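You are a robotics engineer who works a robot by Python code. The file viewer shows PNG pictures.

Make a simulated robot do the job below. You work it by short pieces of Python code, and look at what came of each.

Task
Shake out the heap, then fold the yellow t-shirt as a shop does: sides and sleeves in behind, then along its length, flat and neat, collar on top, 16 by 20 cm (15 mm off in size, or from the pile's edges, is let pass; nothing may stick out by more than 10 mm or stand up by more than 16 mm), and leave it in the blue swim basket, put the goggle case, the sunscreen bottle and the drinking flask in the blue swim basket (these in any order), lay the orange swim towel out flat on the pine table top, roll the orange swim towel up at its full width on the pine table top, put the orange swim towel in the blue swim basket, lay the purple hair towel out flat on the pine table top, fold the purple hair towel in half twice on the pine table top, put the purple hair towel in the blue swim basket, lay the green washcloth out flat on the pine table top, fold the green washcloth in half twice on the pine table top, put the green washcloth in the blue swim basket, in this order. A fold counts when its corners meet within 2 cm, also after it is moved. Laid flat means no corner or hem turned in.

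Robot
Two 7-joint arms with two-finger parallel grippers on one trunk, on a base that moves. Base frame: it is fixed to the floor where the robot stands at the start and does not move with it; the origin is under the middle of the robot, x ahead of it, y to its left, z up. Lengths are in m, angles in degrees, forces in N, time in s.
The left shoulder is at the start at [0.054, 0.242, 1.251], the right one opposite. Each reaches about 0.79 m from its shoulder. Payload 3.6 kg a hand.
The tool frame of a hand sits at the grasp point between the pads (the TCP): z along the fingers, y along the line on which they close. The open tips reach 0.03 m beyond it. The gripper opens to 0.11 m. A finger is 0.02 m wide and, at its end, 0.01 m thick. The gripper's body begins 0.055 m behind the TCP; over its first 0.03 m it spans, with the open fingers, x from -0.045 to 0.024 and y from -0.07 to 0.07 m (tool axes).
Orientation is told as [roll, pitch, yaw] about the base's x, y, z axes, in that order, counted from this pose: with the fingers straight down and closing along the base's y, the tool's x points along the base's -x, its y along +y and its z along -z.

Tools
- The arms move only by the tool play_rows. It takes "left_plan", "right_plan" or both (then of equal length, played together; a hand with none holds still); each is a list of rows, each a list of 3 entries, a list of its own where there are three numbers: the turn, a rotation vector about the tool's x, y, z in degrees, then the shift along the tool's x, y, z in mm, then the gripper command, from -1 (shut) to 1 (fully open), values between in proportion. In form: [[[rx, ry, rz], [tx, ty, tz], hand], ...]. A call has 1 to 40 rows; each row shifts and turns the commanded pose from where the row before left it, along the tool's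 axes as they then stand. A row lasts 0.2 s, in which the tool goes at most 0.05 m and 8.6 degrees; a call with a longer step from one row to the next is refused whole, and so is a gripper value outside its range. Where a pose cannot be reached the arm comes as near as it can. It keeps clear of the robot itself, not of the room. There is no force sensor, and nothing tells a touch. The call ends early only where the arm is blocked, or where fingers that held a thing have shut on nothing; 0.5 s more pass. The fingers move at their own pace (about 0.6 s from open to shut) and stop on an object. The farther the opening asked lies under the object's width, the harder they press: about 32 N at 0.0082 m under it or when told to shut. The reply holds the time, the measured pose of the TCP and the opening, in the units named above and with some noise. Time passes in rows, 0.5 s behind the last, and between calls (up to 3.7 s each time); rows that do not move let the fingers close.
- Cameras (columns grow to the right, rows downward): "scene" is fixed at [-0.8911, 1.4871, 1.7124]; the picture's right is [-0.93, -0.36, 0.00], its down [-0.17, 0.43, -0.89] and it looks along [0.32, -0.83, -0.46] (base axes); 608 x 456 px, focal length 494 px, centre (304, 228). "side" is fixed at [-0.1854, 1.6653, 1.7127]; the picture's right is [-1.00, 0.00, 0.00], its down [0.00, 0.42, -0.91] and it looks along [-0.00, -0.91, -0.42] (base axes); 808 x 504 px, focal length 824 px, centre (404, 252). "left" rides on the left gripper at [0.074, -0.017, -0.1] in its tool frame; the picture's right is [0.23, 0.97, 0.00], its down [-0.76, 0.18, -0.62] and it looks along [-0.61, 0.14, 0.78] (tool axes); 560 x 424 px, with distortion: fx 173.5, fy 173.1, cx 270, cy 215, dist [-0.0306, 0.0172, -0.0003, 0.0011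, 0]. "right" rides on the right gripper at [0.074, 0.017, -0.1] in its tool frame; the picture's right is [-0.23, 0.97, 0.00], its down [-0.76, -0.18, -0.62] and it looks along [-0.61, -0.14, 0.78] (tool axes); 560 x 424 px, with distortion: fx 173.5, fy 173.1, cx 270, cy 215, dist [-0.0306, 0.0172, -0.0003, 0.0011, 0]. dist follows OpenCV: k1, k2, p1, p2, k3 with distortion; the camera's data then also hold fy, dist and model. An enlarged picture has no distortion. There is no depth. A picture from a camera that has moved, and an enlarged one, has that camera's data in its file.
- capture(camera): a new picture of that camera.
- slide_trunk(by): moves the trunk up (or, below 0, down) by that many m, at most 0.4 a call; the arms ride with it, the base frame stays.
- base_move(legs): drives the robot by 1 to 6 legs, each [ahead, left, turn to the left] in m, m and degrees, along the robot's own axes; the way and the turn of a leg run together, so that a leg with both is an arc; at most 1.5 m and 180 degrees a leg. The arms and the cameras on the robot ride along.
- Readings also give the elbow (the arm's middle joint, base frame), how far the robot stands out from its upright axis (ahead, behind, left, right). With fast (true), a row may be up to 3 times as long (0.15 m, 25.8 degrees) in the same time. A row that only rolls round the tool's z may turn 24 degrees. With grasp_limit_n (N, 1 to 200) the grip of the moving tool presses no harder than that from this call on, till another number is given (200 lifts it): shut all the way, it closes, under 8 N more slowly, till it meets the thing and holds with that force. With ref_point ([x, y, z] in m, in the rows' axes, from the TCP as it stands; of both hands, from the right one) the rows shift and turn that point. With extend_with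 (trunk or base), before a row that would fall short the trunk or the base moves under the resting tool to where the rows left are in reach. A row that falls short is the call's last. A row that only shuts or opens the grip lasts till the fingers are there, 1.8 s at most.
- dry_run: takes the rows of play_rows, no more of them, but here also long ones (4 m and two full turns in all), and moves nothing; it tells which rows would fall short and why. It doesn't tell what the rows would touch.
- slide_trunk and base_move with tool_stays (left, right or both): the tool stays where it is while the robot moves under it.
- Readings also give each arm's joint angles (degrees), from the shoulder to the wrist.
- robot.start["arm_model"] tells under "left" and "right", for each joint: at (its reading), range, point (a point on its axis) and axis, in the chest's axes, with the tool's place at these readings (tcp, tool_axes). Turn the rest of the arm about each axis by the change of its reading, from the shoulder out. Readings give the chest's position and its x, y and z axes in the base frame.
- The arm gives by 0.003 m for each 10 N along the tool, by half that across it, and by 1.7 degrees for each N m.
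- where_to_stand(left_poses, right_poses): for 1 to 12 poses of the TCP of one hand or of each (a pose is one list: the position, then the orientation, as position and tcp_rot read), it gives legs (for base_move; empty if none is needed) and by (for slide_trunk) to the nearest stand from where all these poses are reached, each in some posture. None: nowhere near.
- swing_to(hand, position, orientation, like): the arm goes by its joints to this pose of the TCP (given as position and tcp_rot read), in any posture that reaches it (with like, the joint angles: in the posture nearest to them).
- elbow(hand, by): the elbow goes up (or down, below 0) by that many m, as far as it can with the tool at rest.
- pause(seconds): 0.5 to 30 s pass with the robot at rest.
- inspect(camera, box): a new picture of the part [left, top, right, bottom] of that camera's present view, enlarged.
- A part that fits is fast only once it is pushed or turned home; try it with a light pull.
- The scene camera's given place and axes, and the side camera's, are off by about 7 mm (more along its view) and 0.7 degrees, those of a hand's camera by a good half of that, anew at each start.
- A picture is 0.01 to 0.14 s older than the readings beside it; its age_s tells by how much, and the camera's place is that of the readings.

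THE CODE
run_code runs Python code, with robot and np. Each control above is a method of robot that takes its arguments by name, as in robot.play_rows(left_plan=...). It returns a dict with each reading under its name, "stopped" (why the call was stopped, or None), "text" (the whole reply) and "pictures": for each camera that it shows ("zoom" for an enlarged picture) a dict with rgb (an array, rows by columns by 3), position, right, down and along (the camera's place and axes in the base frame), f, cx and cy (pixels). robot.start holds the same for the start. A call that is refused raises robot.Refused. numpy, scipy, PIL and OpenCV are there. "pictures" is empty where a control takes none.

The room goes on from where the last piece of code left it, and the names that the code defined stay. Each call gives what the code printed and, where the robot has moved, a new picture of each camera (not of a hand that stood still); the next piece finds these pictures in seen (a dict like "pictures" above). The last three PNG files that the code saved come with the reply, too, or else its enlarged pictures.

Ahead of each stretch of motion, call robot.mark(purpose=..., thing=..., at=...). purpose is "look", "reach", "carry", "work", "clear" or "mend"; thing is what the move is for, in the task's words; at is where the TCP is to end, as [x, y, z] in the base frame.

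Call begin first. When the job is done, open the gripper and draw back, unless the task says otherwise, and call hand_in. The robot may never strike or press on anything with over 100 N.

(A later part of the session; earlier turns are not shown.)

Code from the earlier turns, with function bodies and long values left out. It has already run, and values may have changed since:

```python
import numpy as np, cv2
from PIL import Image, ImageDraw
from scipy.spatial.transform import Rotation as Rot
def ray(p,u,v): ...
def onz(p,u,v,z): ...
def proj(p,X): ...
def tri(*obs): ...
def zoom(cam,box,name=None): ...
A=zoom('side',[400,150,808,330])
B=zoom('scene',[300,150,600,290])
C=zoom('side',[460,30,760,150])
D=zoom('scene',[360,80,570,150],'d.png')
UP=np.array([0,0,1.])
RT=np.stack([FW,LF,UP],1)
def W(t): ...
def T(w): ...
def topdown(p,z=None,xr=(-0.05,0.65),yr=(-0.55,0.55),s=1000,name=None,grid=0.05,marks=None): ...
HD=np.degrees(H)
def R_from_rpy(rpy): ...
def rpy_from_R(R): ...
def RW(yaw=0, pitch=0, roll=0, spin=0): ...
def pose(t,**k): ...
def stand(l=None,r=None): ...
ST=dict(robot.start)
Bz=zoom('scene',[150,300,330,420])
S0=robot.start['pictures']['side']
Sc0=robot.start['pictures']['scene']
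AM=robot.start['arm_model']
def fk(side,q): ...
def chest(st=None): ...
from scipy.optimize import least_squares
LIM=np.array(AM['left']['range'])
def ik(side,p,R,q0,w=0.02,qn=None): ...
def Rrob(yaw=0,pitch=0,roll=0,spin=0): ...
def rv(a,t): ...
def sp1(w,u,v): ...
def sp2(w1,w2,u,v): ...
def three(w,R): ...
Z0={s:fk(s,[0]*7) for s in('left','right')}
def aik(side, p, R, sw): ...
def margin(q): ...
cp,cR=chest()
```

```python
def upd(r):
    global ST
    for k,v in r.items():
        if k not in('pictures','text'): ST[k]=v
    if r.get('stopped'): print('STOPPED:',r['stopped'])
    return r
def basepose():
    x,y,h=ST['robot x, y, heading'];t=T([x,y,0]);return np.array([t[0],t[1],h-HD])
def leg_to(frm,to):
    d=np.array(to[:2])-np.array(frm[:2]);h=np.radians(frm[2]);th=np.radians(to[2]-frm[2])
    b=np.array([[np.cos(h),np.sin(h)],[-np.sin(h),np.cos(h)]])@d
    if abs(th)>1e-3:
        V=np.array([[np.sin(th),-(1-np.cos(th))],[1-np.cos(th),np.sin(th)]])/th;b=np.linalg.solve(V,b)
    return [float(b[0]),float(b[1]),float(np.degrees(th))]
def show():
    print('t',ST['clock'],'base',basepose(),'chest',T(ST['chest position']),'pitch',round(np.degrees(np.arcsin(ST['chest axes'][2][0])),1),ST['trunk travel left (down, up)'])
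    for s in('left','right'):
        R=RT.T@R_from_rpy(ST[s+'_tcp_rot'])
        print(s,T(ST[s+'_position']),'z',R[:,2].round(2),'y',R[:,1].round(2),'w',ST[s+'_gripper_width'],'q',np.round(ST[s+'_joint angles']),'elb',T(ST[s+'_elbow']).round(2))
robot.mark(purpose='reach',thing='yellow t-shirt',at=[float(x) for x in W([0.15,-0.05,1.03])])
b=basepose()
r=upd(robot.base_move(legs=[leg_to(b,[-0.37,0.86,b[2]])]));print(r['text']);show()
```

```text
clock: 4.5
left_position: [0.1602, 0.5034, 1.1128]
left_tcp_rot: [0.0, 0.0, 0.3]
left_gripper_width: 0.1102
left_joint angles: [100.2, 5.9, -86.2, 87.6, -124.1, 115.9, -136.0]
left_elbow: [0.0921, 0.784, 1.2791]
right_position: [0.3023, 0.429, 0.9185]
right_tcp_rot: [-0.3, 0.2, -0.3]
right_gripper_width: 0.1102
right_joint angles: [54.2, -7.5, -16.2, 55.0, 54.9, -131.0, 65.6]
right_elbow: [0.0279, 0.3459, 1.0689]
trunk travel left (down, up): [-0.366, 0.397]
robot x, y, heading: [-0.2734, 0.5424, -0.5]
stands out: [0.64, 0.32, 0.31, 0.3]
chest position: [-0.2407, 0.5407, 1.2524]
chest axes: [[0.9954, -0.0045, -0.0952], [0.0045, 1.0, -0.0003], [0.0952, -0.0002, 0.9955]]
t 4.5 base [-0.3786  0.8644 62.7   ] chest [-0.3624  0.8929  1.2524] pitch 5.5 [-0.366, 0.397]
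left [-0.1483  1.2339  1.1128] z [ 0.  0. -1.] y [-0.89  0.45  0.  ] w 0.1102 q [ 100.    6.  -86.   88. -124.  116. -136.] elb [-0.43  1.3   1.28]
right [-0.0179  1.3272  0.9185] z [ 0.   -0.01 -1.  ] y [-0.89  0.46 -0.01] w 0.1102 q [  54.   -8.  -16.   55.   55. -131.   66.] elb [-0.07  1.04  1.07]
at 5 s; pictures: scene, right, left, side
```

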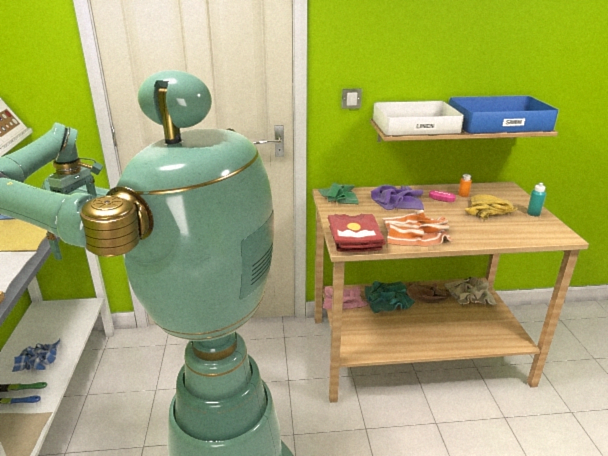

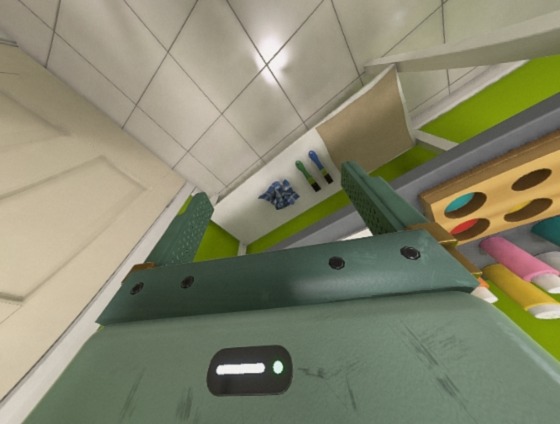

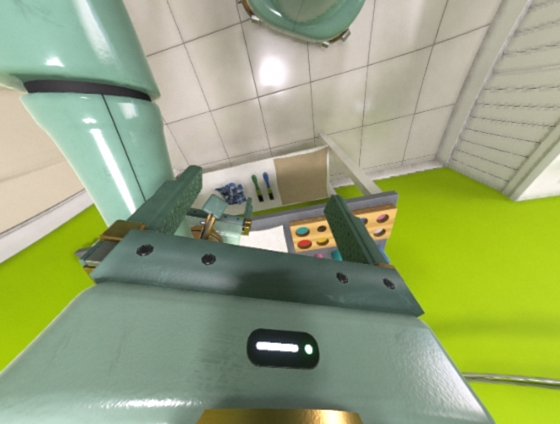

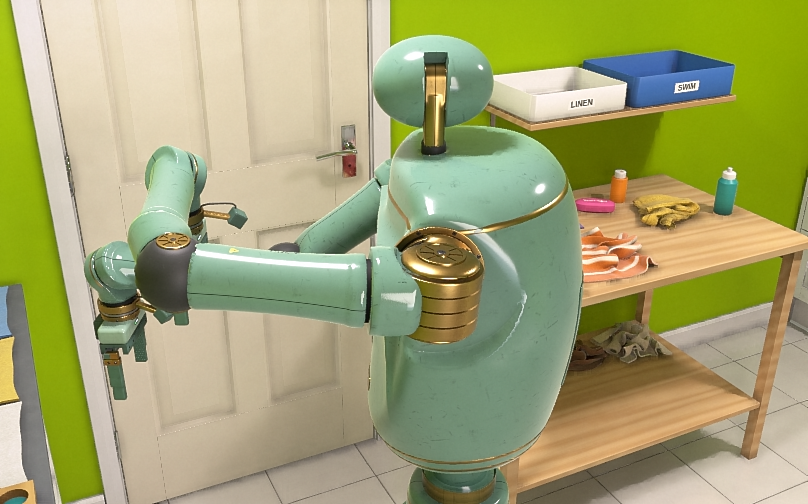

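```python
SIDES=('left','right')
def cur(s): return T(ST[s+'_position']), RT.T@R_from_rpy(ST[s+'_tcp_rot'])
def RR(yaw=0,pitch=0,roll=0,spin=0): return Rrob(yaw,pitch,roll,spin)
GR={'left':0.11,'right':0.11}
def gcmd(w): return float(np.clip(w/0.11*2-1,-1,1))
def rows_from(P0,R0_,seq):
    rows=[];p=P0;R=R0_
    for P,Rn,g in seq:
        rows.append([[float(x) for x in np.degrees(Rot.from_matrix(R.T@Rn).as_rotvec())],[float(x) for x in R.T@(P-p)*1000],gcmd(g)])
        p=P;R=Rn
    return rows
def slerp(Ra,Rb,t): return Ra@Rot.from_rotvec(Rot.from_matrix(Ra.T@Rb).as_rotvec()*t).as_matrix()
def ang(Ra,Rb): return np.degrees(np.linalg.norm(Rot.from_matrix(Ra.T@Rb).as_rotvec()))
def plan(steps,start=None):
    # steps: list of dict(left=(p,R,g),right=(p,R,g),v=m per row,n=rows); None keeps a value
    sides=[s for s in SIDES if any(s in st for st in steps)]
    c={s:(*(start[s] if start and s in start else cur(s)),GR[s]) for s in sides};c0=dict(c);seq={s:[] for s in sides}
    for st in steps:
        tg={};n=st.get('n',1)
        for s in sides:
            t=list(st.get(s,()))+[None]*3
            tg[s]=(c[s][0] if t[0] is None else np.array(t[0],float),c[s][1] if t[1] is None else t[1],c[s][2] if t[2] is None else t[2])
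            n=max(n,int(np.ceil(np.linalg.norm(tg[s][0]-c[s][0])/st.get('v',0.04)-1e-6)),int(np.ceil(ang(c[s][1],tg[s][1])/st.get('w',8.0)-1e-6)))
        for i in range(1,n+1):
            t=i/n
            for s in sides:
                g=tg[s][2] if not st.get('slow') else c[s][2]+(tg[s][2]-c[s][2])*t
                seq[s].append((c[s][0]+(tg[s][0]-c[s][0])*t,slerp(c[s][1],tg[s][1],t),g))
        c=tg
    return {s:rows_from(c0[s][0],c0[s][1],seq[s]) for s in sides},c,seq
def dry(steps,start=None):
    rows,c,seq=plan(steps,start);n=len(next(iter(rows.values())))
    if n>40:
        steps2=[{**st,'v':0.3,'w':45,'n':1} for st in steps];rows,c,seq=plan(steps2,start)
    r=robot.dry_run(**{s+'_plan':rows[s] for s in rows});print('dry(%d rows):'%n,r['text']);return r
CMD={}
def go(steps,start=None,quiet=False,**kw):
    rows,c,seq=plan(steps,start);n=len(next(iter(rows.values())))
    for i in range(0,n,40):
        r=upd(robot.play_rows(**{s+'_plan':rows[s][i:i+40] for s in rows},**kw))
        if r.get('stopped'):
            print(r['text']);break
    for s in rows:
        GR[s]=c[s][2];CMD[s]=c[s][:2]
        p,R=cur(s)
        if not quiet: print(s,'err mm',((p-c[s][0])*1000).round(1),'deg',round(ang(R,c[s][1]),1),'w',ST[s+'_gripper_width'])
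    return r
def rob2t(p):
    b=basepose();h=np.radians(b[2]);return np.array([b[0]+p[0]*np.cos(h)-p[1]*np.sin(h),b[1]+p[0]*np.sin(h)+p[1]*np.cos(h),p[2]])
def sols(s,p,R,sws=(20,35,50,65,80,95,110),ch=None):
    cp,cR=ch or chest();out=[]
    for sw in sws:
        for q in aik(s,cR.T@(W(p)-cp),cR.T@RT@R,sw):
            if q[5]<0 and q[1]<120: out.append((sw,q.round(0),round(margin(q))))
    return out
h=basepose()[2]
pl=rob2t([0.44,0.19,1.03]);Rl=RR(yaw=h-10,pitch=10);pr=rob2t([0.44,-0.17,1.03]);Rr=RR(yaw=h+10,pitch=10)
for x in sols('left',pl,Rl): print(x)
for x in sols('right',pr,Rr): print(x)
ql=[x for x in sols('left',pl,Rl) if x[0]==80][0][1];qr=[x for x in sols('right',pr,Rr) if x[0]==80][0][1]
r=upd(robot.swing_to(hand='left',position=[float(x) for x in W(pl)],orientation=[float(x) for x in rpy_from_R(RT@Rl)],like=[float(x) for x in ql]))
r=upd(robot.swing_to(hand='right',position=[float(x) for x in W(pr)],orientation=[float(x) for x in rpy_from_R(RT@Rr)],like=[float(x) for x in qr]))
show()
b=basepose()
if not r.get('stopped'):
    w1=[-0.47,0.55,0];w2=[-0.32,-0.20,0]
    r=upd(robot.base_move(legs=[leg_to(b,w1),leg_to(w1,w2)]));show();print(ST['stands out'])
```

```text
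(50, array([  49.,   32.,  -38.,  118.,  123., -159.,  114.]), 5)
(65, array([  60.,   41.,  -53.,  118.,  112., -134.,  101.]), 26)
(80, array([  75.,   47.,  -72.,  118.,  108., -114.,   95.]), 26)
(95, array([ 93.,  48., -94., 118., 107., -97.,  90.]), 26)
(110, array([ 111.,   45., -115.,  118.,  107.,  -80.,   85.]), 26)
(50, array([  50.,   29.,  -40.,  117.,  125., -164.,  120.]), 0)
(65, array([  61.,   38.,  -54.,  117.,  113., -136.,  106.]), 27)
(80, array([  75.,   43.,  -72.,  117.,  109., -117.,   99.]), 27)
(95, array([ 92.,  45., -93., 117., 107., -99.,  94.]), 27)
(110, array([ 109.,   42., -113.,  117.,  107.,  -82.,   90.]), 27)
t 11.9 base [-0.3786  0.8644 62.7   ] chest [-0.3618  0.8929  1.2533] pitch 5.4 [-0.366, 0.397]
left [-0.3458  1.3429  1.0296] z [ 0.11  0.14 -0.98] y [-0.8   0.61 -0.  ] w 0.1102 q [  77.   47.  -74.  118.  108. -112.   94.] elb [-0.65  1.31  1.18]
right [-0.0253  1.1776  1.0291] z [ 0.05  0.17 -0.98] y [-0.95  0.3   0.  ] w 0.1102 q [  76.   44.  -74.  118.  108. -115.   98.] elb [0.14 0.92 1.18]
t 18.7 base [-0.302 -0.196  0.9  ] chest [-0.274  -0.1946  1.2533] pitch 2.5 [-0.367, 0.396]
left [0.1311 0.0024 1.0299] z [ 0.17 -0.03 -0.98] y [ 0.16  0.99 -0.  ] w 0.1102 q [  77.   47.  -74.  118.  108. -112.   94.] elb [-0.04  0.26  1.18]
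right [ 0.1352 -0.358   1.0296] z [ 0.17  0.03 -0.98] y [-0.18  0.98  0.  ] w 0.1102 q [  76.   44.  -74.  118.  108. -115.   98.] elb [-0.01 -0.63  1.18]
[0.48, 0.3, 0.52, 0.51]
at 19 s; pictures: scene, right, left, side
```

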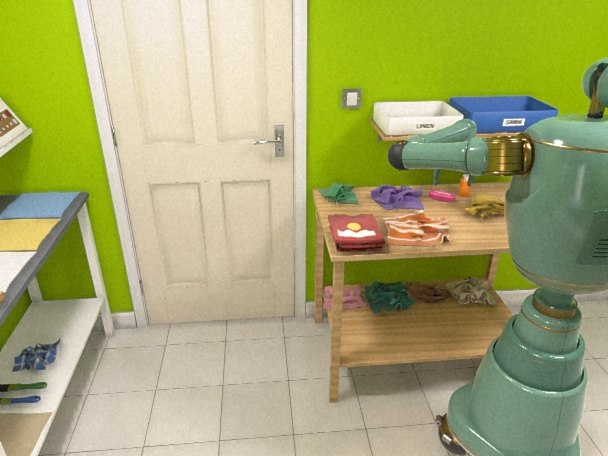

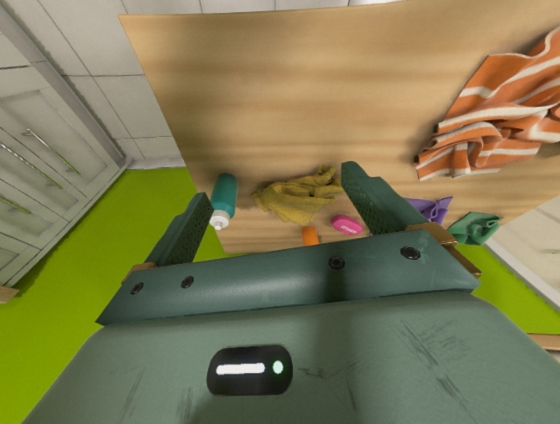

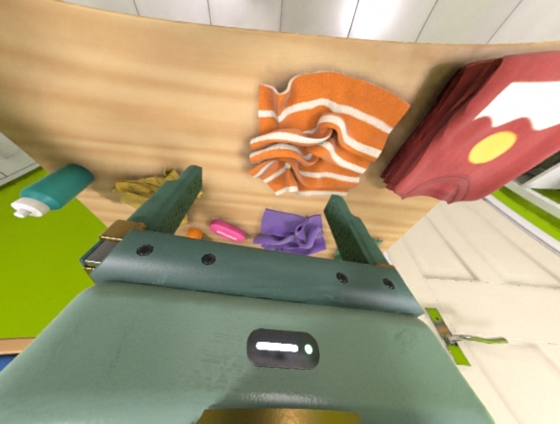

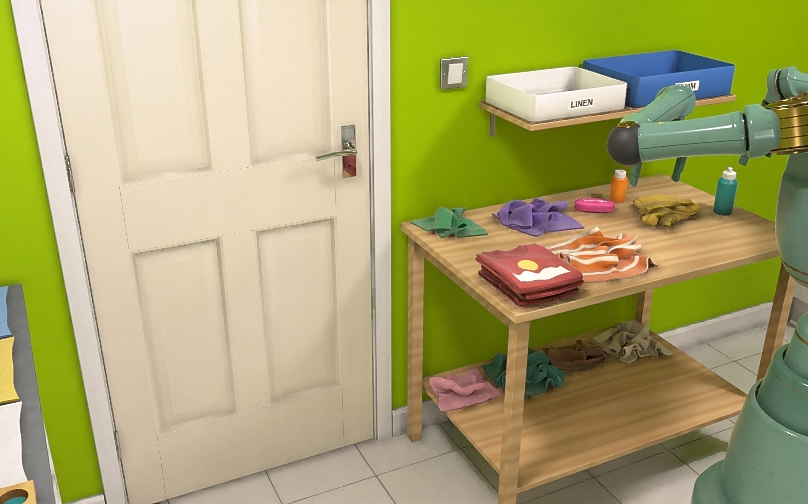

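```python
def show():
    print('t',ST['clock'],'base',basepose(),'chest',T(ST['chest position']),'pitch',round(np.degrees(np.arccos(min(1,ST['chest axes'][2][2]))),1),ST['trunk travel left (down, up)'])
    for s in SIDES:
        R=RT.T@R_from_rpy(ST[s+'_tcp_rot'])
        print(s,T(ST[s+'_position']),'z',R[:,2].round(2),'y',R[:,1].round(2),'w',ST[s+'_gripper_width'],'q',np.round(ST[s+'_joint angles']),'elb',T(ST[s+'_elbow']).round(2))
def cap(cam): return robot.capture(camera=cam)['pictures'][cam]
L1=cap('left');R1=cap('right')
z=zoom('right',[240,150,360,240],'a.png');print({k:v for k,v in z.items() if k!='rgb'},z['rgb'].shape)
topdown(L1,name='b.png');topdown(R1,name='c.png')
```

```text
{'position': array([-1.1739, -0.3855,  1.1153]), 'right': array([0.9101, 0.4123, 0.0404]), 'down': array([ 0.2462, -0.6166,  0.7478]), 'along': array([ 0.3333, -0.6706, -0.6628]), 'f': 801.7, 'cx': 140.0, 'cy': 303.4, 'age_s': 0.017} (420, 560, 3)
at 19 s; pictures: a.png, b.png, c.png
```

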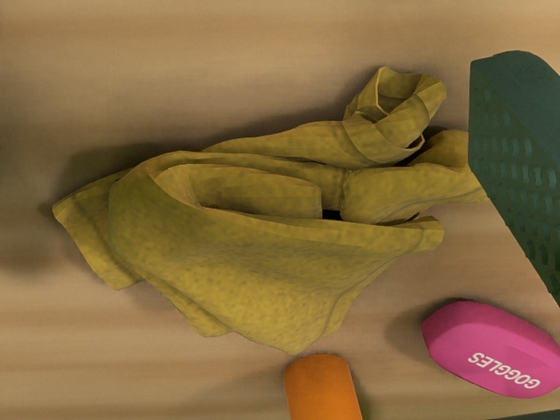

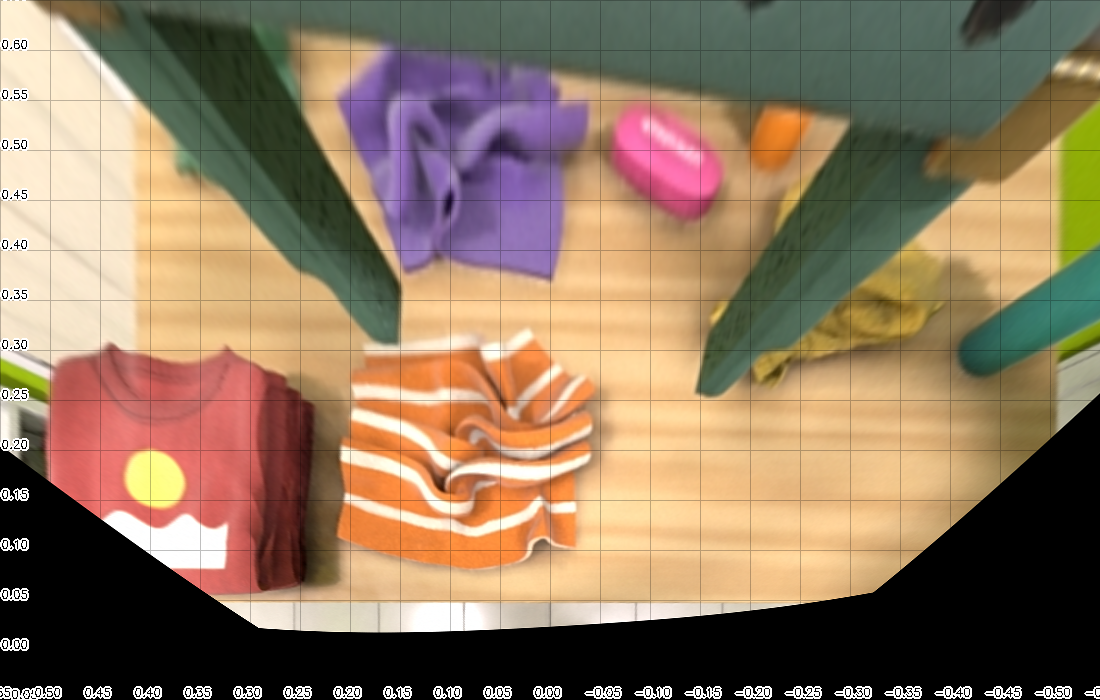

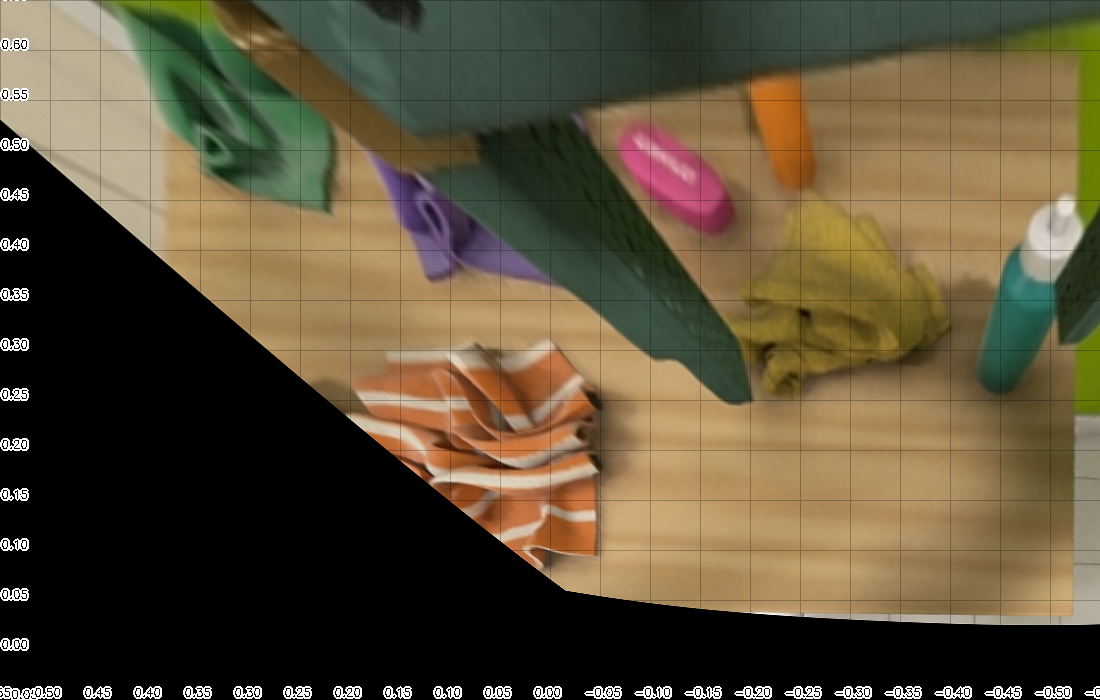

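```python
FULL={}
def refresh(cams=('left','right','side','scene')):
    for c in cams: FULL[c]=cap(c)
def zoom_at(cam,t,rad):
    p=FULL[cam];w=W(t);uv=proj(p,w)[0];d=(w-p['position'])@p['along']
    Hh,Ww=p['rgb'].shape[:2]
    r=max(p['f']*rad/d,Hh/12)
    box=[max(0,uv[0]-r*Ww/Hh),max(0,uv[1]-r),min(Ww,uv[0]+r*Ww/Hh),min(Hh,uv[1]+r)]
    return zoom(cam,box)
def sheet(items,name,size=240,cols=4):
    # items: (label,picture,u,v,half)
    rows=int(np.ceil(len(items)/cols));S=np.zeros((rows*size,cols*size,3),np.uint8);info={}
    for i,(lab,p,u,v,hf) in enumerate(items):
        k=size/(2*hf);M=np.array([[k,0,size/2-(u-0.5)*k-0.5],[0,k,size/2-(v-0.5)*k-0.5]])
        im=cv2.warpAffine(np.ascontiguousarray(p['rgb']),M,(size,size),flags=cv2.INTER_CUBIC)
        cv2.putText(im,lab,(3,14),0,0.45,(255,0,0),1);cv2.rectangle(im,(0,0),(size-1,size-1),(0,0,0),1)
        r,c=divmod(i,cols);S[r*size:(r+1)*size,c*size:(c+1)*size]=im
        info[lab]=(p,u,v,k,c*size+size/2,r*size+size/2)
    Image.fromarray(S).save(name);return info
def unsheet(info,lab,x,y):
    p,u,v,k,cx,cy=info[lab];return p,u+(x-cx)/k,v+(y-cy)/k
refresh()
feats={'pur':([0.385,0.005,0.785],['left','right','side','scene']),'ora':([0.10,-0.025,0.785],['left','right','side','scene']),'grn':([0.46,0.27,0.785],['right','side','scene']),'FR':([0.03,-0.53,0.782],['right']),'BR':([0.63,-0.53,0.782],['right','left','side']),'pur2':([0.39,0.15,0.785],['left','right','side','scene']),'ora2':([0.11,0.22,0.785],['left'])}
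items=[]
for f,(t,cs) in feats.items():
    for c in cs:
        z=zoom_at(c,t,0.05);u,v=proj(z,W(t))[0];d=(W(t)-z['position'])@z['along']
        items.append((f+'_'+c,z,u,v,z['f']*0.05/d))
I1=sheet(items,'a.png',size=240,cols=5)
```

```text
at 19 s; pictures: a.png
```

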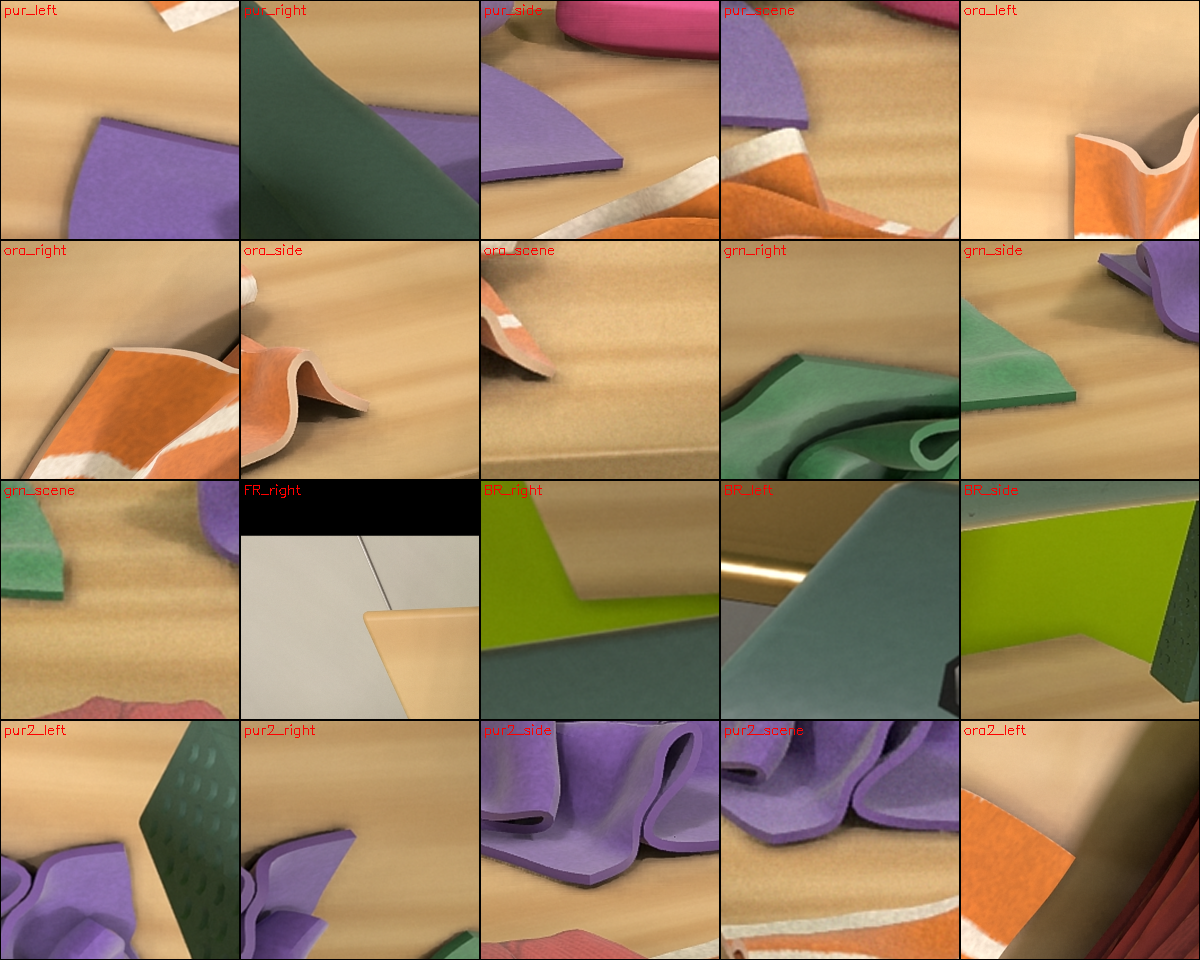

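```python
OBS=[]
for lab,x,y in [('pur_left',101,121),('pur_side',622,163.5),('pur_scene',808,124),('ora_left',1076,135),('ora_right',111,349),('ora_side',368,406),('ora_scene',551,372),('grn_right',799,357),('grn_side',1076,396),('grn_scene',63,596),('FR_right',364,613),('BR_right',581,601),('BR_side',1083,633),('pur2_left',124,847),('pur2_right',353,834),('pur2_side',591,880),('pur2_scene',772,839)]:
    f,c=lab.split('_');OBS.append((f,c,*unsheet(I1,lab,x,y),{s:cur(s) for s in SIDES}))
items=[]
for s in SIDES:
    p,R=cur(s)
    for sg in(1,-1):
        t=p+R@np.array([0,sg*0.06,0.03])
        for c in (s,'side','scene'):
            if c=='scene' and s=='right': continue
            rad=0.025 if c==s else 0.06
            z=zoom_at(c,t,rad);d=(W(t)-z['position'])@z['along'];u,v=proj(z,W(t))[0]
            z['rgb']=np.ascontiguousarray(z['rgb']).copy()
            for a in(-.01,.01):
                for b in(0.055,0.065):
                    uu,vv=proj(z,W(p+R@np.array([a,sg*b,0.03])))[0];cv2.circle(z['rgb'],(int(uu),int(vv)),1,(255,0,0),-1)
            items.append(('%s%+d_%s'%(s,sg,c),z,u,v,z['f']*rad/d))
I2=sheet(items,'a.png',size=300,cols=4)
```

```text
at 19 s; pictures: a.png
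```

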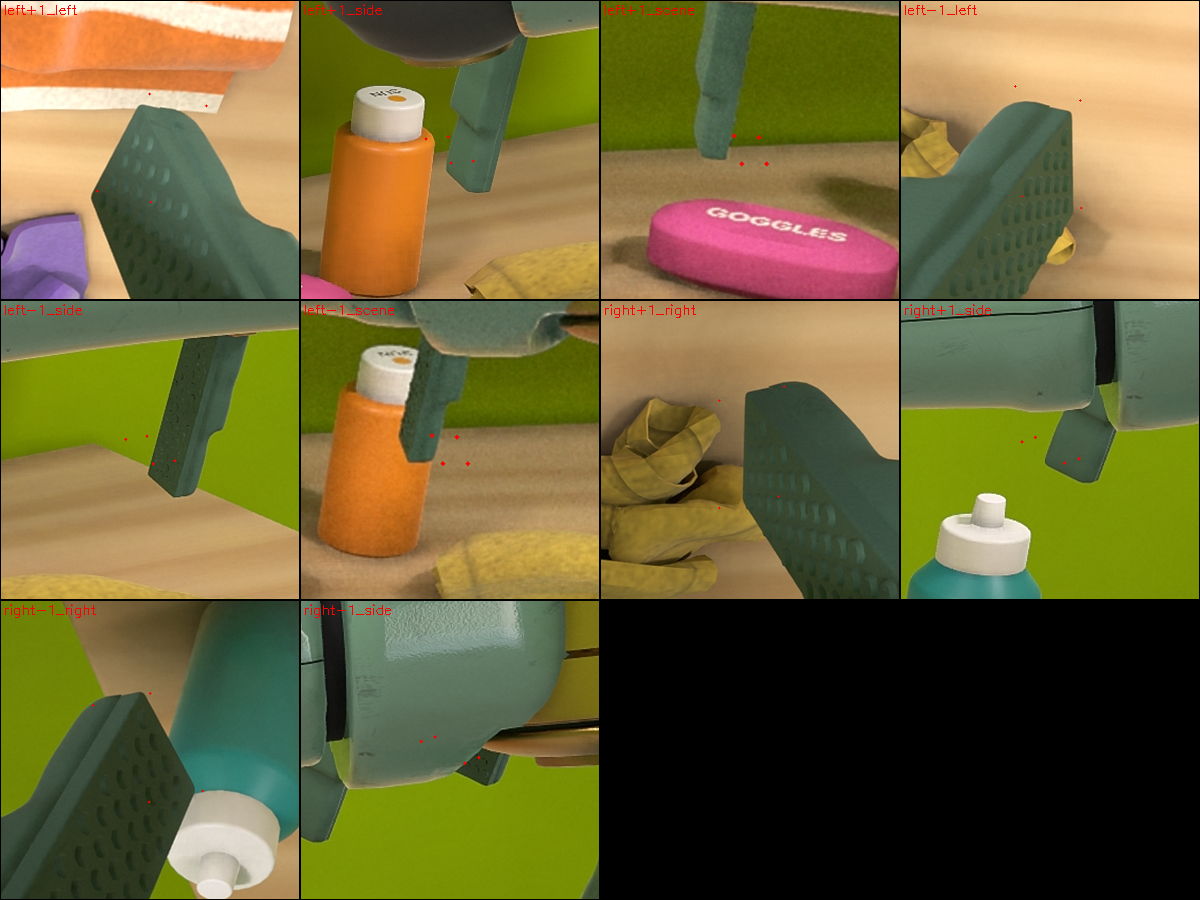

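```python
TIPS=[]
poses={s:cur(s) for s in SIDES}
for lab,x,y,loc in [('left+1_left',139,104,[.01,.055,.03]),('left+1_left',91,196,[-.01,.055,.03]),('left-1_left',1071,111,[.01,-.055,.03]),('left-1_left',1073,214,[-.01,-.055,.03]),
  ('right+1_right',746,392,[.01,.055,.03]),('right+1_right',744,499,[-.01,.055,.03]),('right-1_right',143,692,[.01,-.055,.03]),('right-1_right',196,789,[-.01,-.055,.03]),
  ('left+1_side',468,186,[0,.06,.03]),('left-1_side',172,488,[0,-.06,.03]),('right+1_side',1074,473,[0,.06,.03]),('left+1_scene',712,154,[0,.06,.03]),('left-1_scene',420,456,[0,-.06,.03])]:
    s=lab.split('1_')[0][:-1];c=lab.split('_')[1];p,R=poses[s]
    TIPS.append((s,c,*unsheet(I2,lab,x,y),W(p+R@np.array(loc))))
# earlier pairs from the fixed cameras
for n,a,b in [('FL',(229,403),(62,297)),('BL',(2,217),(25,166)),('BR',(521,121),(434,151)),('flasktop',(654,110),(488,154)),('suntop',(436,117),(338,138))]:
    OBS.append((n,'side',A,*a,None));OBS.append((n,'scene',B,*b,None))
for n,a,b in [('shFL',(190,338),(69,291)),('shFR',(743,257),(572,277)),('shBL',(52,275),(30,242)),('swlab',(611,234),(445,249)),('linlab',(328,278),(189,260))]:
    OBS.append((n,'side',C,*a,None));OBS.append((n,'scene',D,*b,None))
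OBS.append(('FR','scene',B,585,277,None))
CAMS=('left','right','side','scene')
def corr(p,x):
    q=dict(p);M=np.stack([p['right'],p['down'],p['along']],1)
    q['position']=np.array(p['position'])+M@x[:3];M=M@Rot.from_rotvec(x[3:6]).as_matrix()
    q['right'],q['down'],q['along']=M[:,0],M[:,1],M[:,2];return q
ONT={'pur':.002,'ora':.003,'grn':.002,'pur2':.002,'FR':-.001,'BR':-.001,'FL':-.001,'BL':-.001}
def adjust():
    names=sorted({o[0] for o in OBS})
    X0=[]
    for n in names:
        oo=[(o[2],o[3],o[4]) for o in OBS if o[0]==n];X0.append(tri(*oo)[0])
    def f(x,rep=False):
        cc={c:x[6*i:6*i+6] for i,c in enumerate(CAMS)};te={'left':x[24:27],'right':x[27:30]};zt=x[30];X=dict(zip(names,x[31:].reshape(-1,3)));r=[]
        def camp(c,p):
            q=corr(p,cc[c])
            if c in te: q['position']=q['position']+te[c]
            return q
        def res(q,u,v,P):
            d=(P-q['position'])@q['along'];return (proj(q,P)[0]-[u,v])*d/q['f']
        for n,c,p,u,v,_ in OBS:
            e=res(camp(c,p),u,v,X[n]);r+=list(e/(0.001 if n in('pur','ora','grn','pur2') else 0.002))
            if rep: print(n,c,(e*1000).round(1))
        for s,c,p,u,v,P in TIPS:
            e=res(camp(c,p),u,v,P+te[s]);r+=list(e/(0.0007 if c==s else 0.002))
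            if rep: print('tip',s,c,(e*1000).round(1))
        for n in names:
            if n in ONT: r.append((X[n][2]-zt-ONT[n])/0.0015)
        for c in CAMS:
            k=0.55 if c in SIDES else 1
            r+=list(cc[c][:3]/(0.005*k))+list(cc[c][3:]/np.radians(0.5*k))
        r+=list(x[24:30]/0.002)
        return np.array(r)
    sol=least_squares(f,np.r_[np.zeros(30),0.785,np.ravel(X0)],x_scale=0.01,loss='soft_l1')
    x=sol.x;f(x,True)
    for i,c in enumerate(CAMS): print(c,(x[6*i:6*i+3]*1000).round(1),np.degrees(x[6*i+3:6*i+6]).round(2))
    print('tool',x[24:30]*1000,'zt',x[30])
    for n,P in zip(names,x[31:].reshape(-1,3)): print(n,T(P))
    return x
XC=adjust()
```

```text
pur left [-0.1 -0. ]
pur side [ 0.  -0.3]
pur scene [-0.2  0.4]
ora left [ 0.6 -0.5]
ora right [0.  0.6]
ora side [-0.   0.4]
ora scene [ 0.7 -0.5]
grn right [0.2 0.1]
grn side [-0.2 -0.1]
grn scene [ 0.4 -0.1]
FR right [-0.8 -0. ]
BR right [-0.7  1. ]
BR side [0.7 0.1]
pur2 left [-0.3  0.6]
pur2 right [ 0.1 -0.6]
pur2 side [-0.5  0.3]
pur2 scene [0.3 0.1]
FL side [-0.7 -2.3]
FL scene [0.3 6.1]
BL side [-0.4  1.4]
BL scene [ 0.6 -0.8]
BR side [ 0.3 -0.1]
BR scene [-2.4  0.8]
flasktop side [-0.  -0.2]
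flasktop scene [-0.   0.2]
suntop side [-0.1 -1.2]
suntop scene [-0.1  1.2]
shFL side [-0.  -0.6]
shFL scene [-0.   0.6]
shFR side [-0.  -0.5]
shFR scene [-0.   0.5]
shBL side [0.1 1.5]
shBL scene [ 0.  -1.5]
swlab side [-0.  -0.1]
swlab scene [-0.   0.1]
linlab side [0.  0.1]
linlab scene [ 0.  -0.1]
FR scene [-0.9 -0.1]
tip left left [ 0.1 -0.7]
tip left left [-0.4  0.2]
tip left left [ 0.1 -0.2]
tip left left [0.1 0.4]
tip right right [-0.2 -0.4]
tip right right [-0.3  0.6]
tip right right [ 0.1 -0.6]
tip right right [0.4 0.2]
tip left side [ 1.9 -0. ]
tip left side [ 0.4 -0.1]
tip right side [0.3 0.2]
tip left scene [-0.2 -2. ]
tip left scene [-2.9 -2.3]
left [ 1.5 -1.4 -0.3] [-0.08 -0.07  0.26]
right [-1.4 -0.6  6.4] [-0.19  0.02 -0.08]
side [-3.4 -0.4 -3.5] [ 0.16 -0.15 -0.34]
scene [12.4 -2.3 10.2] [-0.25  0.17 -0.18]
tool [-0.1694  1.3238 -4.346   0.1344 -0.5043  2.7027] zt 0.7705743869742567
BL [0.6657 0.4567 0.7698]
BR [ 0.66   -0.547   0.7696]
FL [0.0496 0.4628 0.7698]
FR [ 0.0394 -0.539   0.7694]
flasktop [ 0.3081 -0.4598  0.9125]
grn [0.4774 0.2717 0.7714]
linlab [0.4208 0.0275 1.1377]
ora [ 0.1039 -0.024   0.7733]
pur [ 0.3923 -0.0017  0.7727]
pur2 [0.4012 0.1575 0.7735]
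shBL [0.6811 0.1939 1.0969]
shFL [0.4111 0.1994 1.0999]
shFR [ 0.4084 -0.5441  1.1007]
suntop [ 0.5315 -0.2376  0.866 ]
swlab [ 0.4142 -0.3447  1.1457]
at 19 s; pictures: none, as the robot has not moved
```

```python
O=W([0.0445,-0.038,0]);H=np.radians(-63.75);HD=np.degrees(H)
FW=np.array([np.cos(H),np.sin(H),0]);LF=np.array([-np.sin(H),np.cos(H),0]);RT=np.stack([FW,LF,UP],1)
ZT=0.771
CC={c:XC[6*i:6*i+6].copy() for i,c in enumerate(CAMS)};TE={'left':XC[24:27].copy(),'right':XC[27:30].copy()}
def fix(cam,p):
    q=corr(p,CC[cam])
    if cam in TE: q['position']=q['position']+TE[cam]
    q['raw']={k:v for k,v in p.items() if k!='rgb'};q['cam']=cam
    return q
def cap(cam): return fix(cam,robot.capture(camera=cam)['pictures'][cam])
def zoom(cam,box,name=None):
    p=fix(cam,robot.inspect(camera=cam,box=[int(x) for x in box])['pictures']['zoom'])
    if name: Image.fromarray(p['rgb']).save(name)
    return p
def tz(p,u,v,z=None): return T(onz(p,u,v,ZT if z is None else z))
def ttri(*o):
    X,e=tri(*o);return T(X),e
def drawgrid(im,xr,yr,s,grid):
    h,w=im.shape[:2];ov=im.copy()
    xs=np.arange(np.ceil(xr[0]/grid-1e-6)*grid,xr[1]+1e-6,grid);ys=np.arange(np.ceil(yr[0]/grid-1e-6)*grid,yr[1]+1e-6,grid)
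    for x in xs: r=int(round((xr[1]-x)*s));cv2.line(ov,(0,r),(w,r),(0,0,0),1)
    for y in ys: c=int(round((yr[1]-y)*s));cv2.line(ov,(c,0),(c,h),(0,0,0),1)
    im=cv2.addWeighted(im,0.82,ov,0.18,0)
    for x in xs:
        r=int(round((xr[1]-x)*s));cv2.putText(im,'%.2f'%x,(1,r-2),0,0.38,(255,255,255),3);cv2.putText(im,'%.2f'%x,(1,r-2),0,0.38,(0,0,0),1)
    for y in ys:
        c=int(round((yr[1]-y)*s));cv2.putText(im,'%.2f'%y,(c-16,h-4),0,0.38,(255,255,255),3);cv2.putText(im,'%.2f'%y,(c-16,h-4),0,0.38,(0,0,0),1)
    return im
def ortho(cam,xr,yr,z=None,s=None,name=None,grid=0.05,marks=None,gain=True,tile=None):
    z=ZT+0.003 if z is None else z
    if s is None: s=int(min(1000/(yr[1]-yr[0]),800/(xr[1]-xr[0]))//100*100)
    p=cap(cam);FULL[cam]=p;Hh,Ww=p['rgb'].shape[:2]
    h=int(round((xr[1]-xr[0])*s));w=int(round((yr[1]-yr[0])*s))
    X,Y=np.meshgrid(xr[1]-(np.arange(h)+.5)/s,yr[1]-(np.arange(w)+.5)/s,indexing='ij')
    P=W(np.stack([X.ravel(),Y.ravel(),np.full(X.size,z)],1));uv=proj(p,P)
    rel=P-p['position'];dep=rel@p['along']
    ok=(dep>0.35*np.linalg.norm(rel,axis=1))&(uv[:,0]>=0)&(uv[:,0]<Ww)&(uv[:,1]>=0)&(uv[:,1]<Hh)
    out=np.zeros((h*w,3),np.uint8)
    def samp(q,idx):
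        a=(proj(q,P[idx])-0.5).astype(np.float32);hh,ww=q['rgb'].shape[:2]
        good=(a[:,0]>=0)&(a[:,0]<=ww-1)&(a[:,1]>=0)&(a[:,1]<=hh-1);a=a[good];idx=idx[good]
        from scipy.ndimage import map_coordinates
        for k in range(3): out[idx,k]=map_coordinates(q['rgb'][:,:,k],[a[:,1],a[:,0]],order=1)
    if ok.any():
        samp(p,np.where(ok)[0])
        u0,v0=uv[ok].min(0);u1,v1=uv[ok].max(0)
        k=np.clip(s*np.median(dep[ok])/p['f']*1.2,1,6) if tile is None else tile
        nu=int(np.ceil((u1-u0)*k/Ww));nv=int(np.ceil((v1-v0)*k/Hh))
        us=np.linspace(u0,u1+1e-3,nu+1);vs=np.linspace(v0,v1+1e-3,nv+1)
        for i in range(nu):
            for j in range(nv):
                idx=np.where(ok&(uv[:,0]>=us[i])&(uv[:,0]<us[i+1])&(uv[:,1]>=vs[j])&(uv[:,1]<vs[j+1]))[0]
                if len(idx)<50: continue
                try: samp(zoom(cam,[max(0,us[i]-5),max(0,vs[j]-5),min(Ww,us[i+1]+6),min(Hh,vs[j+1]+6)]),idx)
                except Exception as e: print('tile',e)
    im=out.reshape(h,w,3)
    if gain and ok.any():
        g=np.clip(225/np.percentile(im.max(2)[ok.reshape(h,w)],90),1,2);im=np.clip(im*g,0,255).astype(np.uint8)
    raw=im.copy()
    if grid: im=drawgrid(im,xr,yr,s,grid)
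    for m in (marks if marks is not None else []):
        cv2.drawMarker(im,(int((yr[1]-m[1])*s),int((xr[1]-m[0])*s)),(255,0,0),cv2.MARKER_CROSS,12,1)
    if name: Image.fromarray(im).save(name)
    d=dict(im=raw,xr=xr,yr=yr,s=s,z=z,p=p);print(name,cam,'scale',s,'cam at',T(p['position']).round(3));return d
def opt(o,c,r): return np.array([o['xr'][1]-r/o['s'],o['yr'][1]-c/o['s'],o['z']])
def oobs(o,c,r):
    uv=proj(o['p'],W(opt(o,c,r)))[0];return (o['p'],uv[0],uv[1])
show()
oa=ortho('right',(0.18,0.48),(-0.43,-0.10),z=ZT+0.025,name='a.png',grid=0.02)
zs=zoom_at('side',[0.32,-0.26,0.79],0.09);Image.fromarray(zs['rgb']).save('b.png')
oc=ortho('left',(-0.02,0.64),(-0.52,0.52),name='c.png')
```

```text
t 18.7 base [-0.3449 -0.1614  1.45  ] chest [-0.317  -0.1596  1.2533] pitch 5.4 [-0.367, 0.396]
left [0.0862 0.0412 1.0299] z [ 0.17 -0.03 -0.98] y [ 0.15  0.99 -0.  ] w 0.1102 q [  77.   47.  -74.  118.  108. -112.   94.] elb [-0.09  0.3   1.18]
right [ 0.0937 -0.3191  1.0296] z [ 0.17  0.04 -0.98] y [-0.19  0.98  0.  ] w 0.1102 q [  76.   44.  -74.  118.  108. -115.   98.] elb [-0.05 -0.59  1.18]
a.png right scale 2600 cam at [ 0.007 -0.321  1.113]
c.png left scale 900 cam at [-0.007  0.04   1.11 ]
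at 19 s; pictures: a.png, b.png, c.png
```

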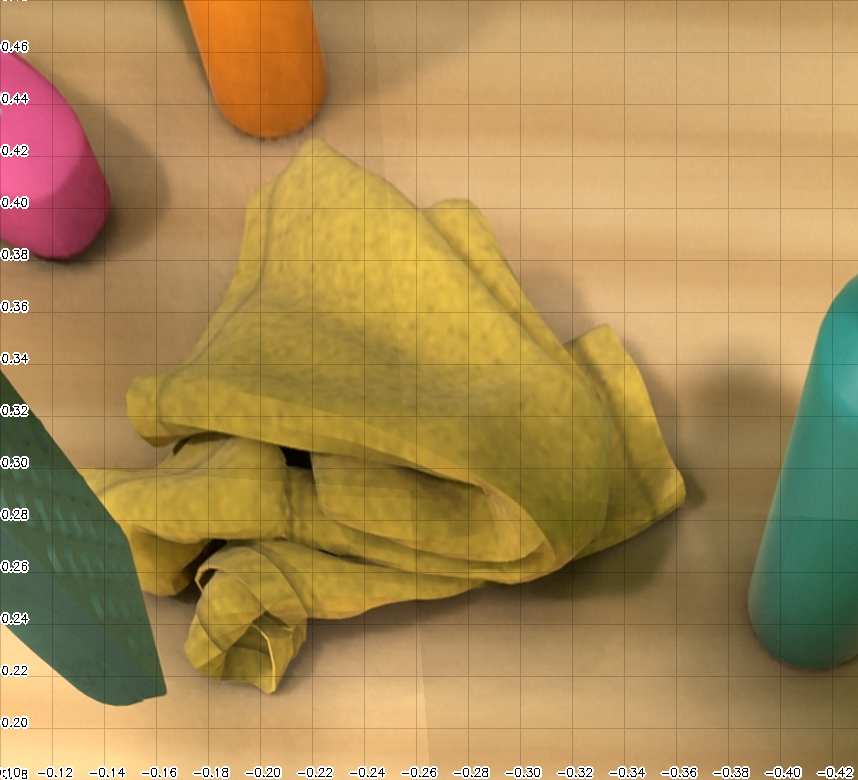

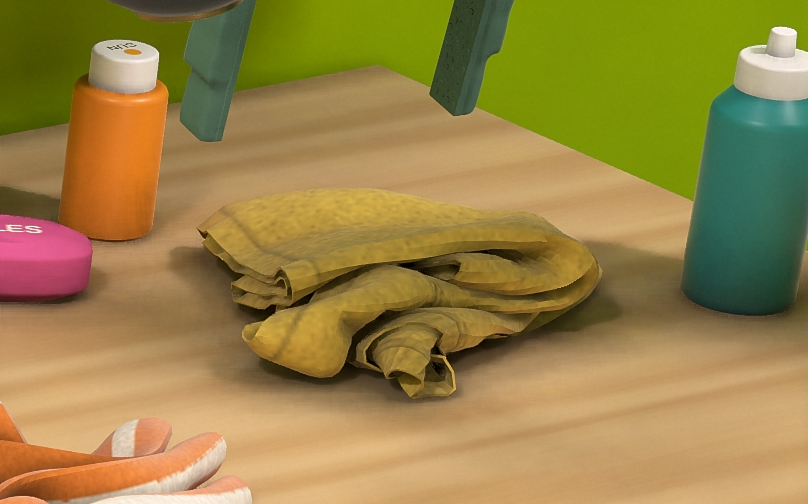

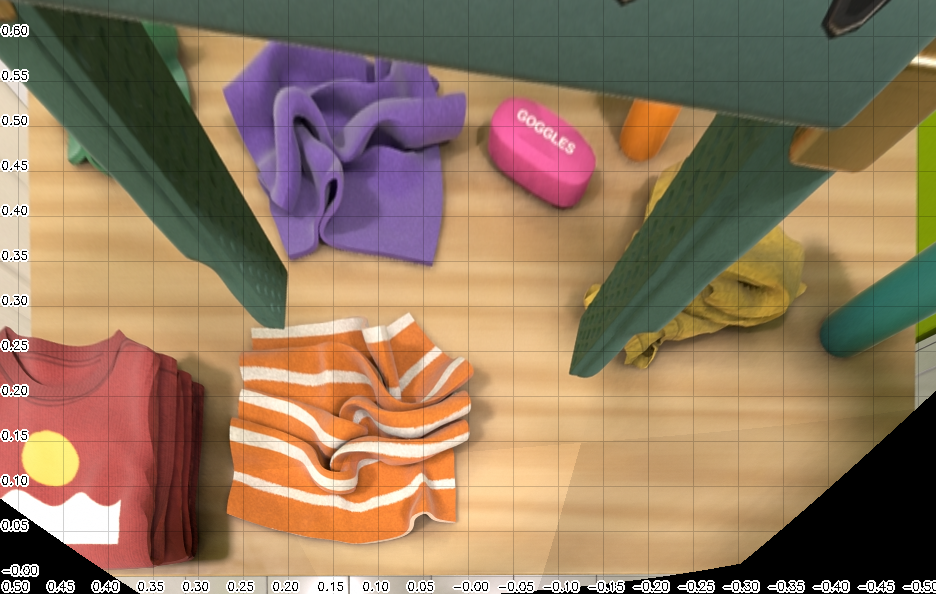

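```python
def refix(cam,p): return fix(cam,p)
Cc=refix('side',C);Dc=refix('scene',D)
for n,a,b in [('shelf FL',(190,338),(69,291)),('shelf FL low',(190,352),(69,303)),('shelf FR',(743,257),(572,277)),('swim FR',(739,175),(573,212)),('swim BR',(584,135),(488,173)),('swim BL',(333,164),(260,179)),('swim FL',(478,208),(325,219)),('swim bot FL',(475,290),(320,280)),('swim bot FR',(728,253),(562,273))]:
    print(n,ttri((Cc,*a),(Dc,*b)))
zf=zoom_at('side',[0.265,-0.42,0.84],0.09);zr=zoom_at('right',[0.265,-0.42,0.84],0.09)
Image.fromarray(np.concatenate([zf['rgb'][:420],zr['rgb'][:420]],1)).save('a.png');print(zf['rgb'].shape,zr['rgb'].shape)
zb=zoom('scene',[400,280,608,456],'b.png')
for p in (0,20,40):
    print(p,stand(l=[pose([0.36,-0.1,0.80],pitch=p)],r=[pose([0.36,-0.4,0.80],pitch=p)]))
for p in (30,45,60):
    print(p,stand(l=[pose([0.47,-0.22,1.16],pitch=p,spin=90)],r=[pose([0.47,-0.38,1.16],pitch=p,spin=-90)]))
print(T(onz(FULL['right'],125,166,0)),T(onz(FULL['right'],10,35,0)))
```

```text
shelf FL (array([0.364, 0.241, 1.1  ]), [0.0006, 0.0006])
shelf FL low (array([0.364 , 0.2396, 1.0841]), [0.0008, 0.0008])
shelf FR (array([ 0.3681, -0.5021,  1.1009]), [0.0005, 0.0005])
swim FR (array([ 0.3798, -0.4868,  1.1922]), [0.001, 0.001])
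swim BR (array([ 0.618 , -0.4829,  1.1933]), [0.0006, 0.0006])
swim BL (array([ 0.617 , -0.1138,  1.1912]), [0.0002, 0.0002])
swim FL (array([ 0.3838, -0.1234,  1.1892]), [0.0004, 0.0004])
swim bot FL (array([ 0.3785, -0.1285,  1.1027]), [0.0003, 0.0003])
swim bot FR (array([ 0.3844, -0.4958,  1.1023]), [0.0004, 0.0004])
(504, 808, 3) (420, 560, 3)
0 (array([-0.2681, -0.2344]), np.float64(1.45000000000001), -0.3, [[0.075, -0.075, 0.0]])
20 (array([-0.2681, -0.2344]), np.float64(1.45000000000001), -0.2, [[0.075, -0.075, 0.0]])
40 (array([-0.3449, -0.1614]), np.float64(1.45000000000001), -0.3, [])
30 (array([ 0.2701, -0.746 ]), np.float64(61.45000000000001), 0.0, [[0.6, -0.6, 0.0], [0.0, 0.0, 60.0]])
45 (array([ 0.2701, -0.746 ]), np.float64(61.45000000000001), 0.0, [[0.6, -0.6, 0.0], [0.0, 0.0, 60.0]])
60 (array([-0.2662, -0.3094]), np.float64(1.45000000000001), -0.2, [[0.075, -0.15, 0.0]])
[ 0.6617 -1.339   0.    ] [ 0.0526 -1.3668  0.    ]
at 19 s; pictures: scene, side, a.png, b.png
```

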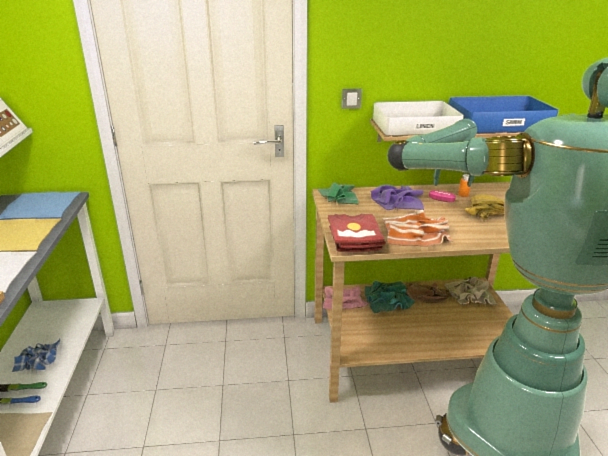

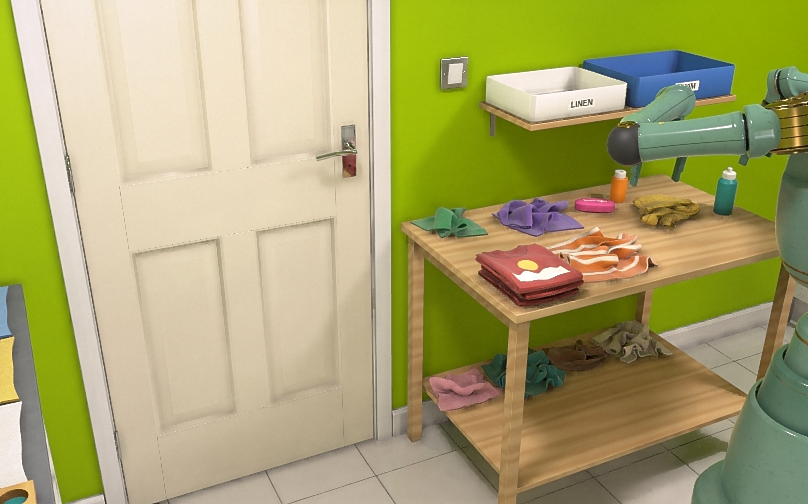

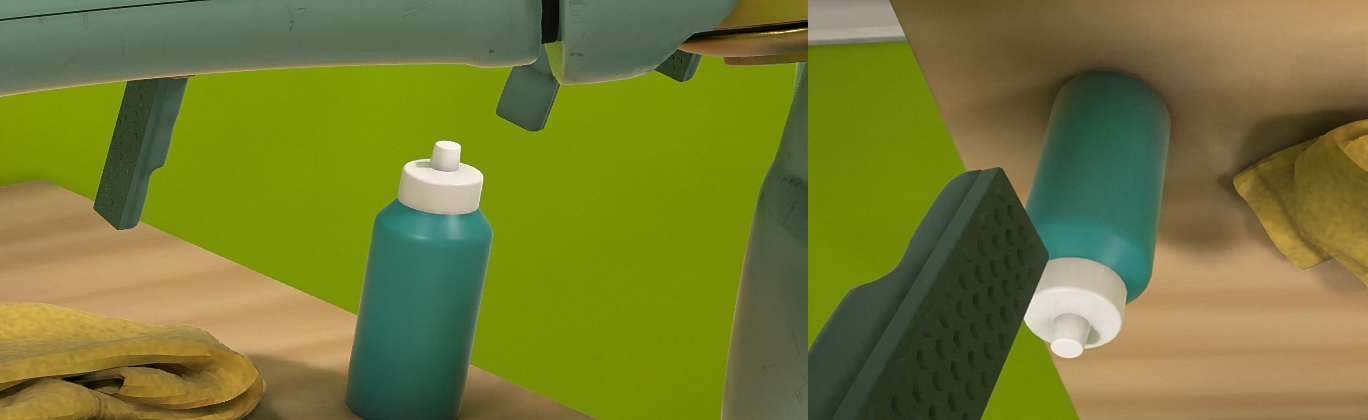

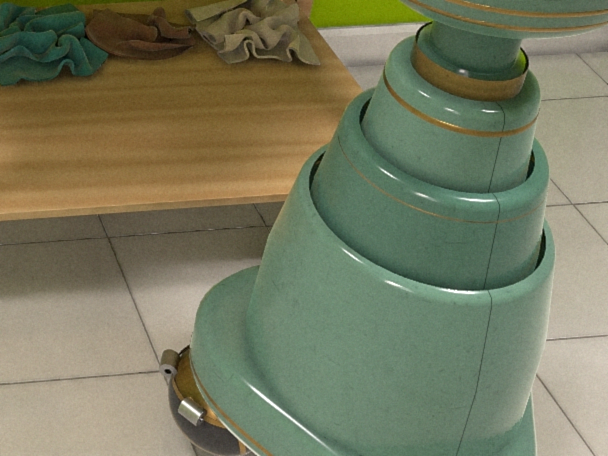

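```python
print(ttri((zf,447,145),(zr,259,348)))
d=(W([0.265,-0.42,0.85])-zf['position'])@zf['along'];print('dia',117*d/zf['f'],'cap',83*d/zf['f'])
robot.mark(purpose='reach',thing='drinking flask',at=[float(x) for x in W([0.265,-0.42,0.855])])
upd(robot.base_move(legs=[leg_to(basepose(),[-0.272,-0.22,0])]));show()
CH=[(ST['trunk travel left (down, up)'][0],T(ST['chest position'])-np.r_[basepose()[:2],0],ST['chest axes'][2][2])]
for P,R in (([0.265,-0.42,0.855],RR(pitch=55)),([0.50,-0.45,0.855],RR(pitch=55))):
    print(sols('right',P,R))
dry([dict(right=([0.19,-0.42,0.91],RR(pitch=55))),dict(right=([0.265,-0.42,0.855],)),dict(right=([0.50,-0.45,0.865],))])
oa=ortho('right',(0.18,0.48),(-0.43,-0.10),z=ZT+0.025,name='a.png',grid=0.02)
ob=ortho('left',(0.18,0.48),(-0.43,-0.10),z=ZT+0.025,name='b.png',grid=0.02)
```

```text
(array([ 0.2676, -0.4202,  0.9116]), [0.0011, 0.0011])
dia 0.05863027135869214 cap 0.04159241472454229
t 20.3 base [-0.2775 -0.2151 -0.25  ] chest [-0.2447 -0.2161  1.2534] pitch 5.4 [-0.367, 0.396]
left [ 0.1637 -0.0264  1.0295] z [ 0.17 -0.03 -0.98] y [ 0.18  0.98 -0.  ] w 0.1102 q [  77.   47.  -74.  118.  108. -112.   94.] elb [-0.    0.23  1.18]
right [ 0.1617 -0.387   1.0298] z [ 0.17  0.03 -0.98] y [-0.17  0.99  0.  ] w 0.1102 q [  76.   44.  -74.  118.  108. -115.   99.] elb [ 0.01 -0.65  1.18]
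[(20, array([ 12.,  12., -19.,  96.,   6., -55.,  42.]), 35), (35, array([ 16.,  22., -31.,  96.,   6., -58.,  58.]), 45), (50, array([ 24.,  30., -44.,  96.,   6., -60.,  74.]), 48), (65, array([ 34.,  37., -61.,  96.,   8., -62.,  89.]), 48), (80, array([ 47.,  40., -79.,  96.,  10., -64., 104.]), 48), (95, array([ 61.,  41., -99.,  96.,  12., -66., 118.]), 48), (110, array([  74.,   37., -118.,   96.,   14.,  -67.,  132.]), 29)]
[]
dry(15 rows): right hand would fall short: row 15 (row 15: the arm is stretched; short by 0.036 m and 0.0 degrees; the last pose is in reach with the trunk moved by -0.15 m; with extend_with the robot looks for a place from which the rows are in reach)
a.png right scale 2600 cam at [ 0.075 -0.386  1.114]
b.png left scale 2600 cam at [ 0.07  -0.024  1.11 ]
at 20 s; pictures: scene, right, left, side, a.png, b.png
```

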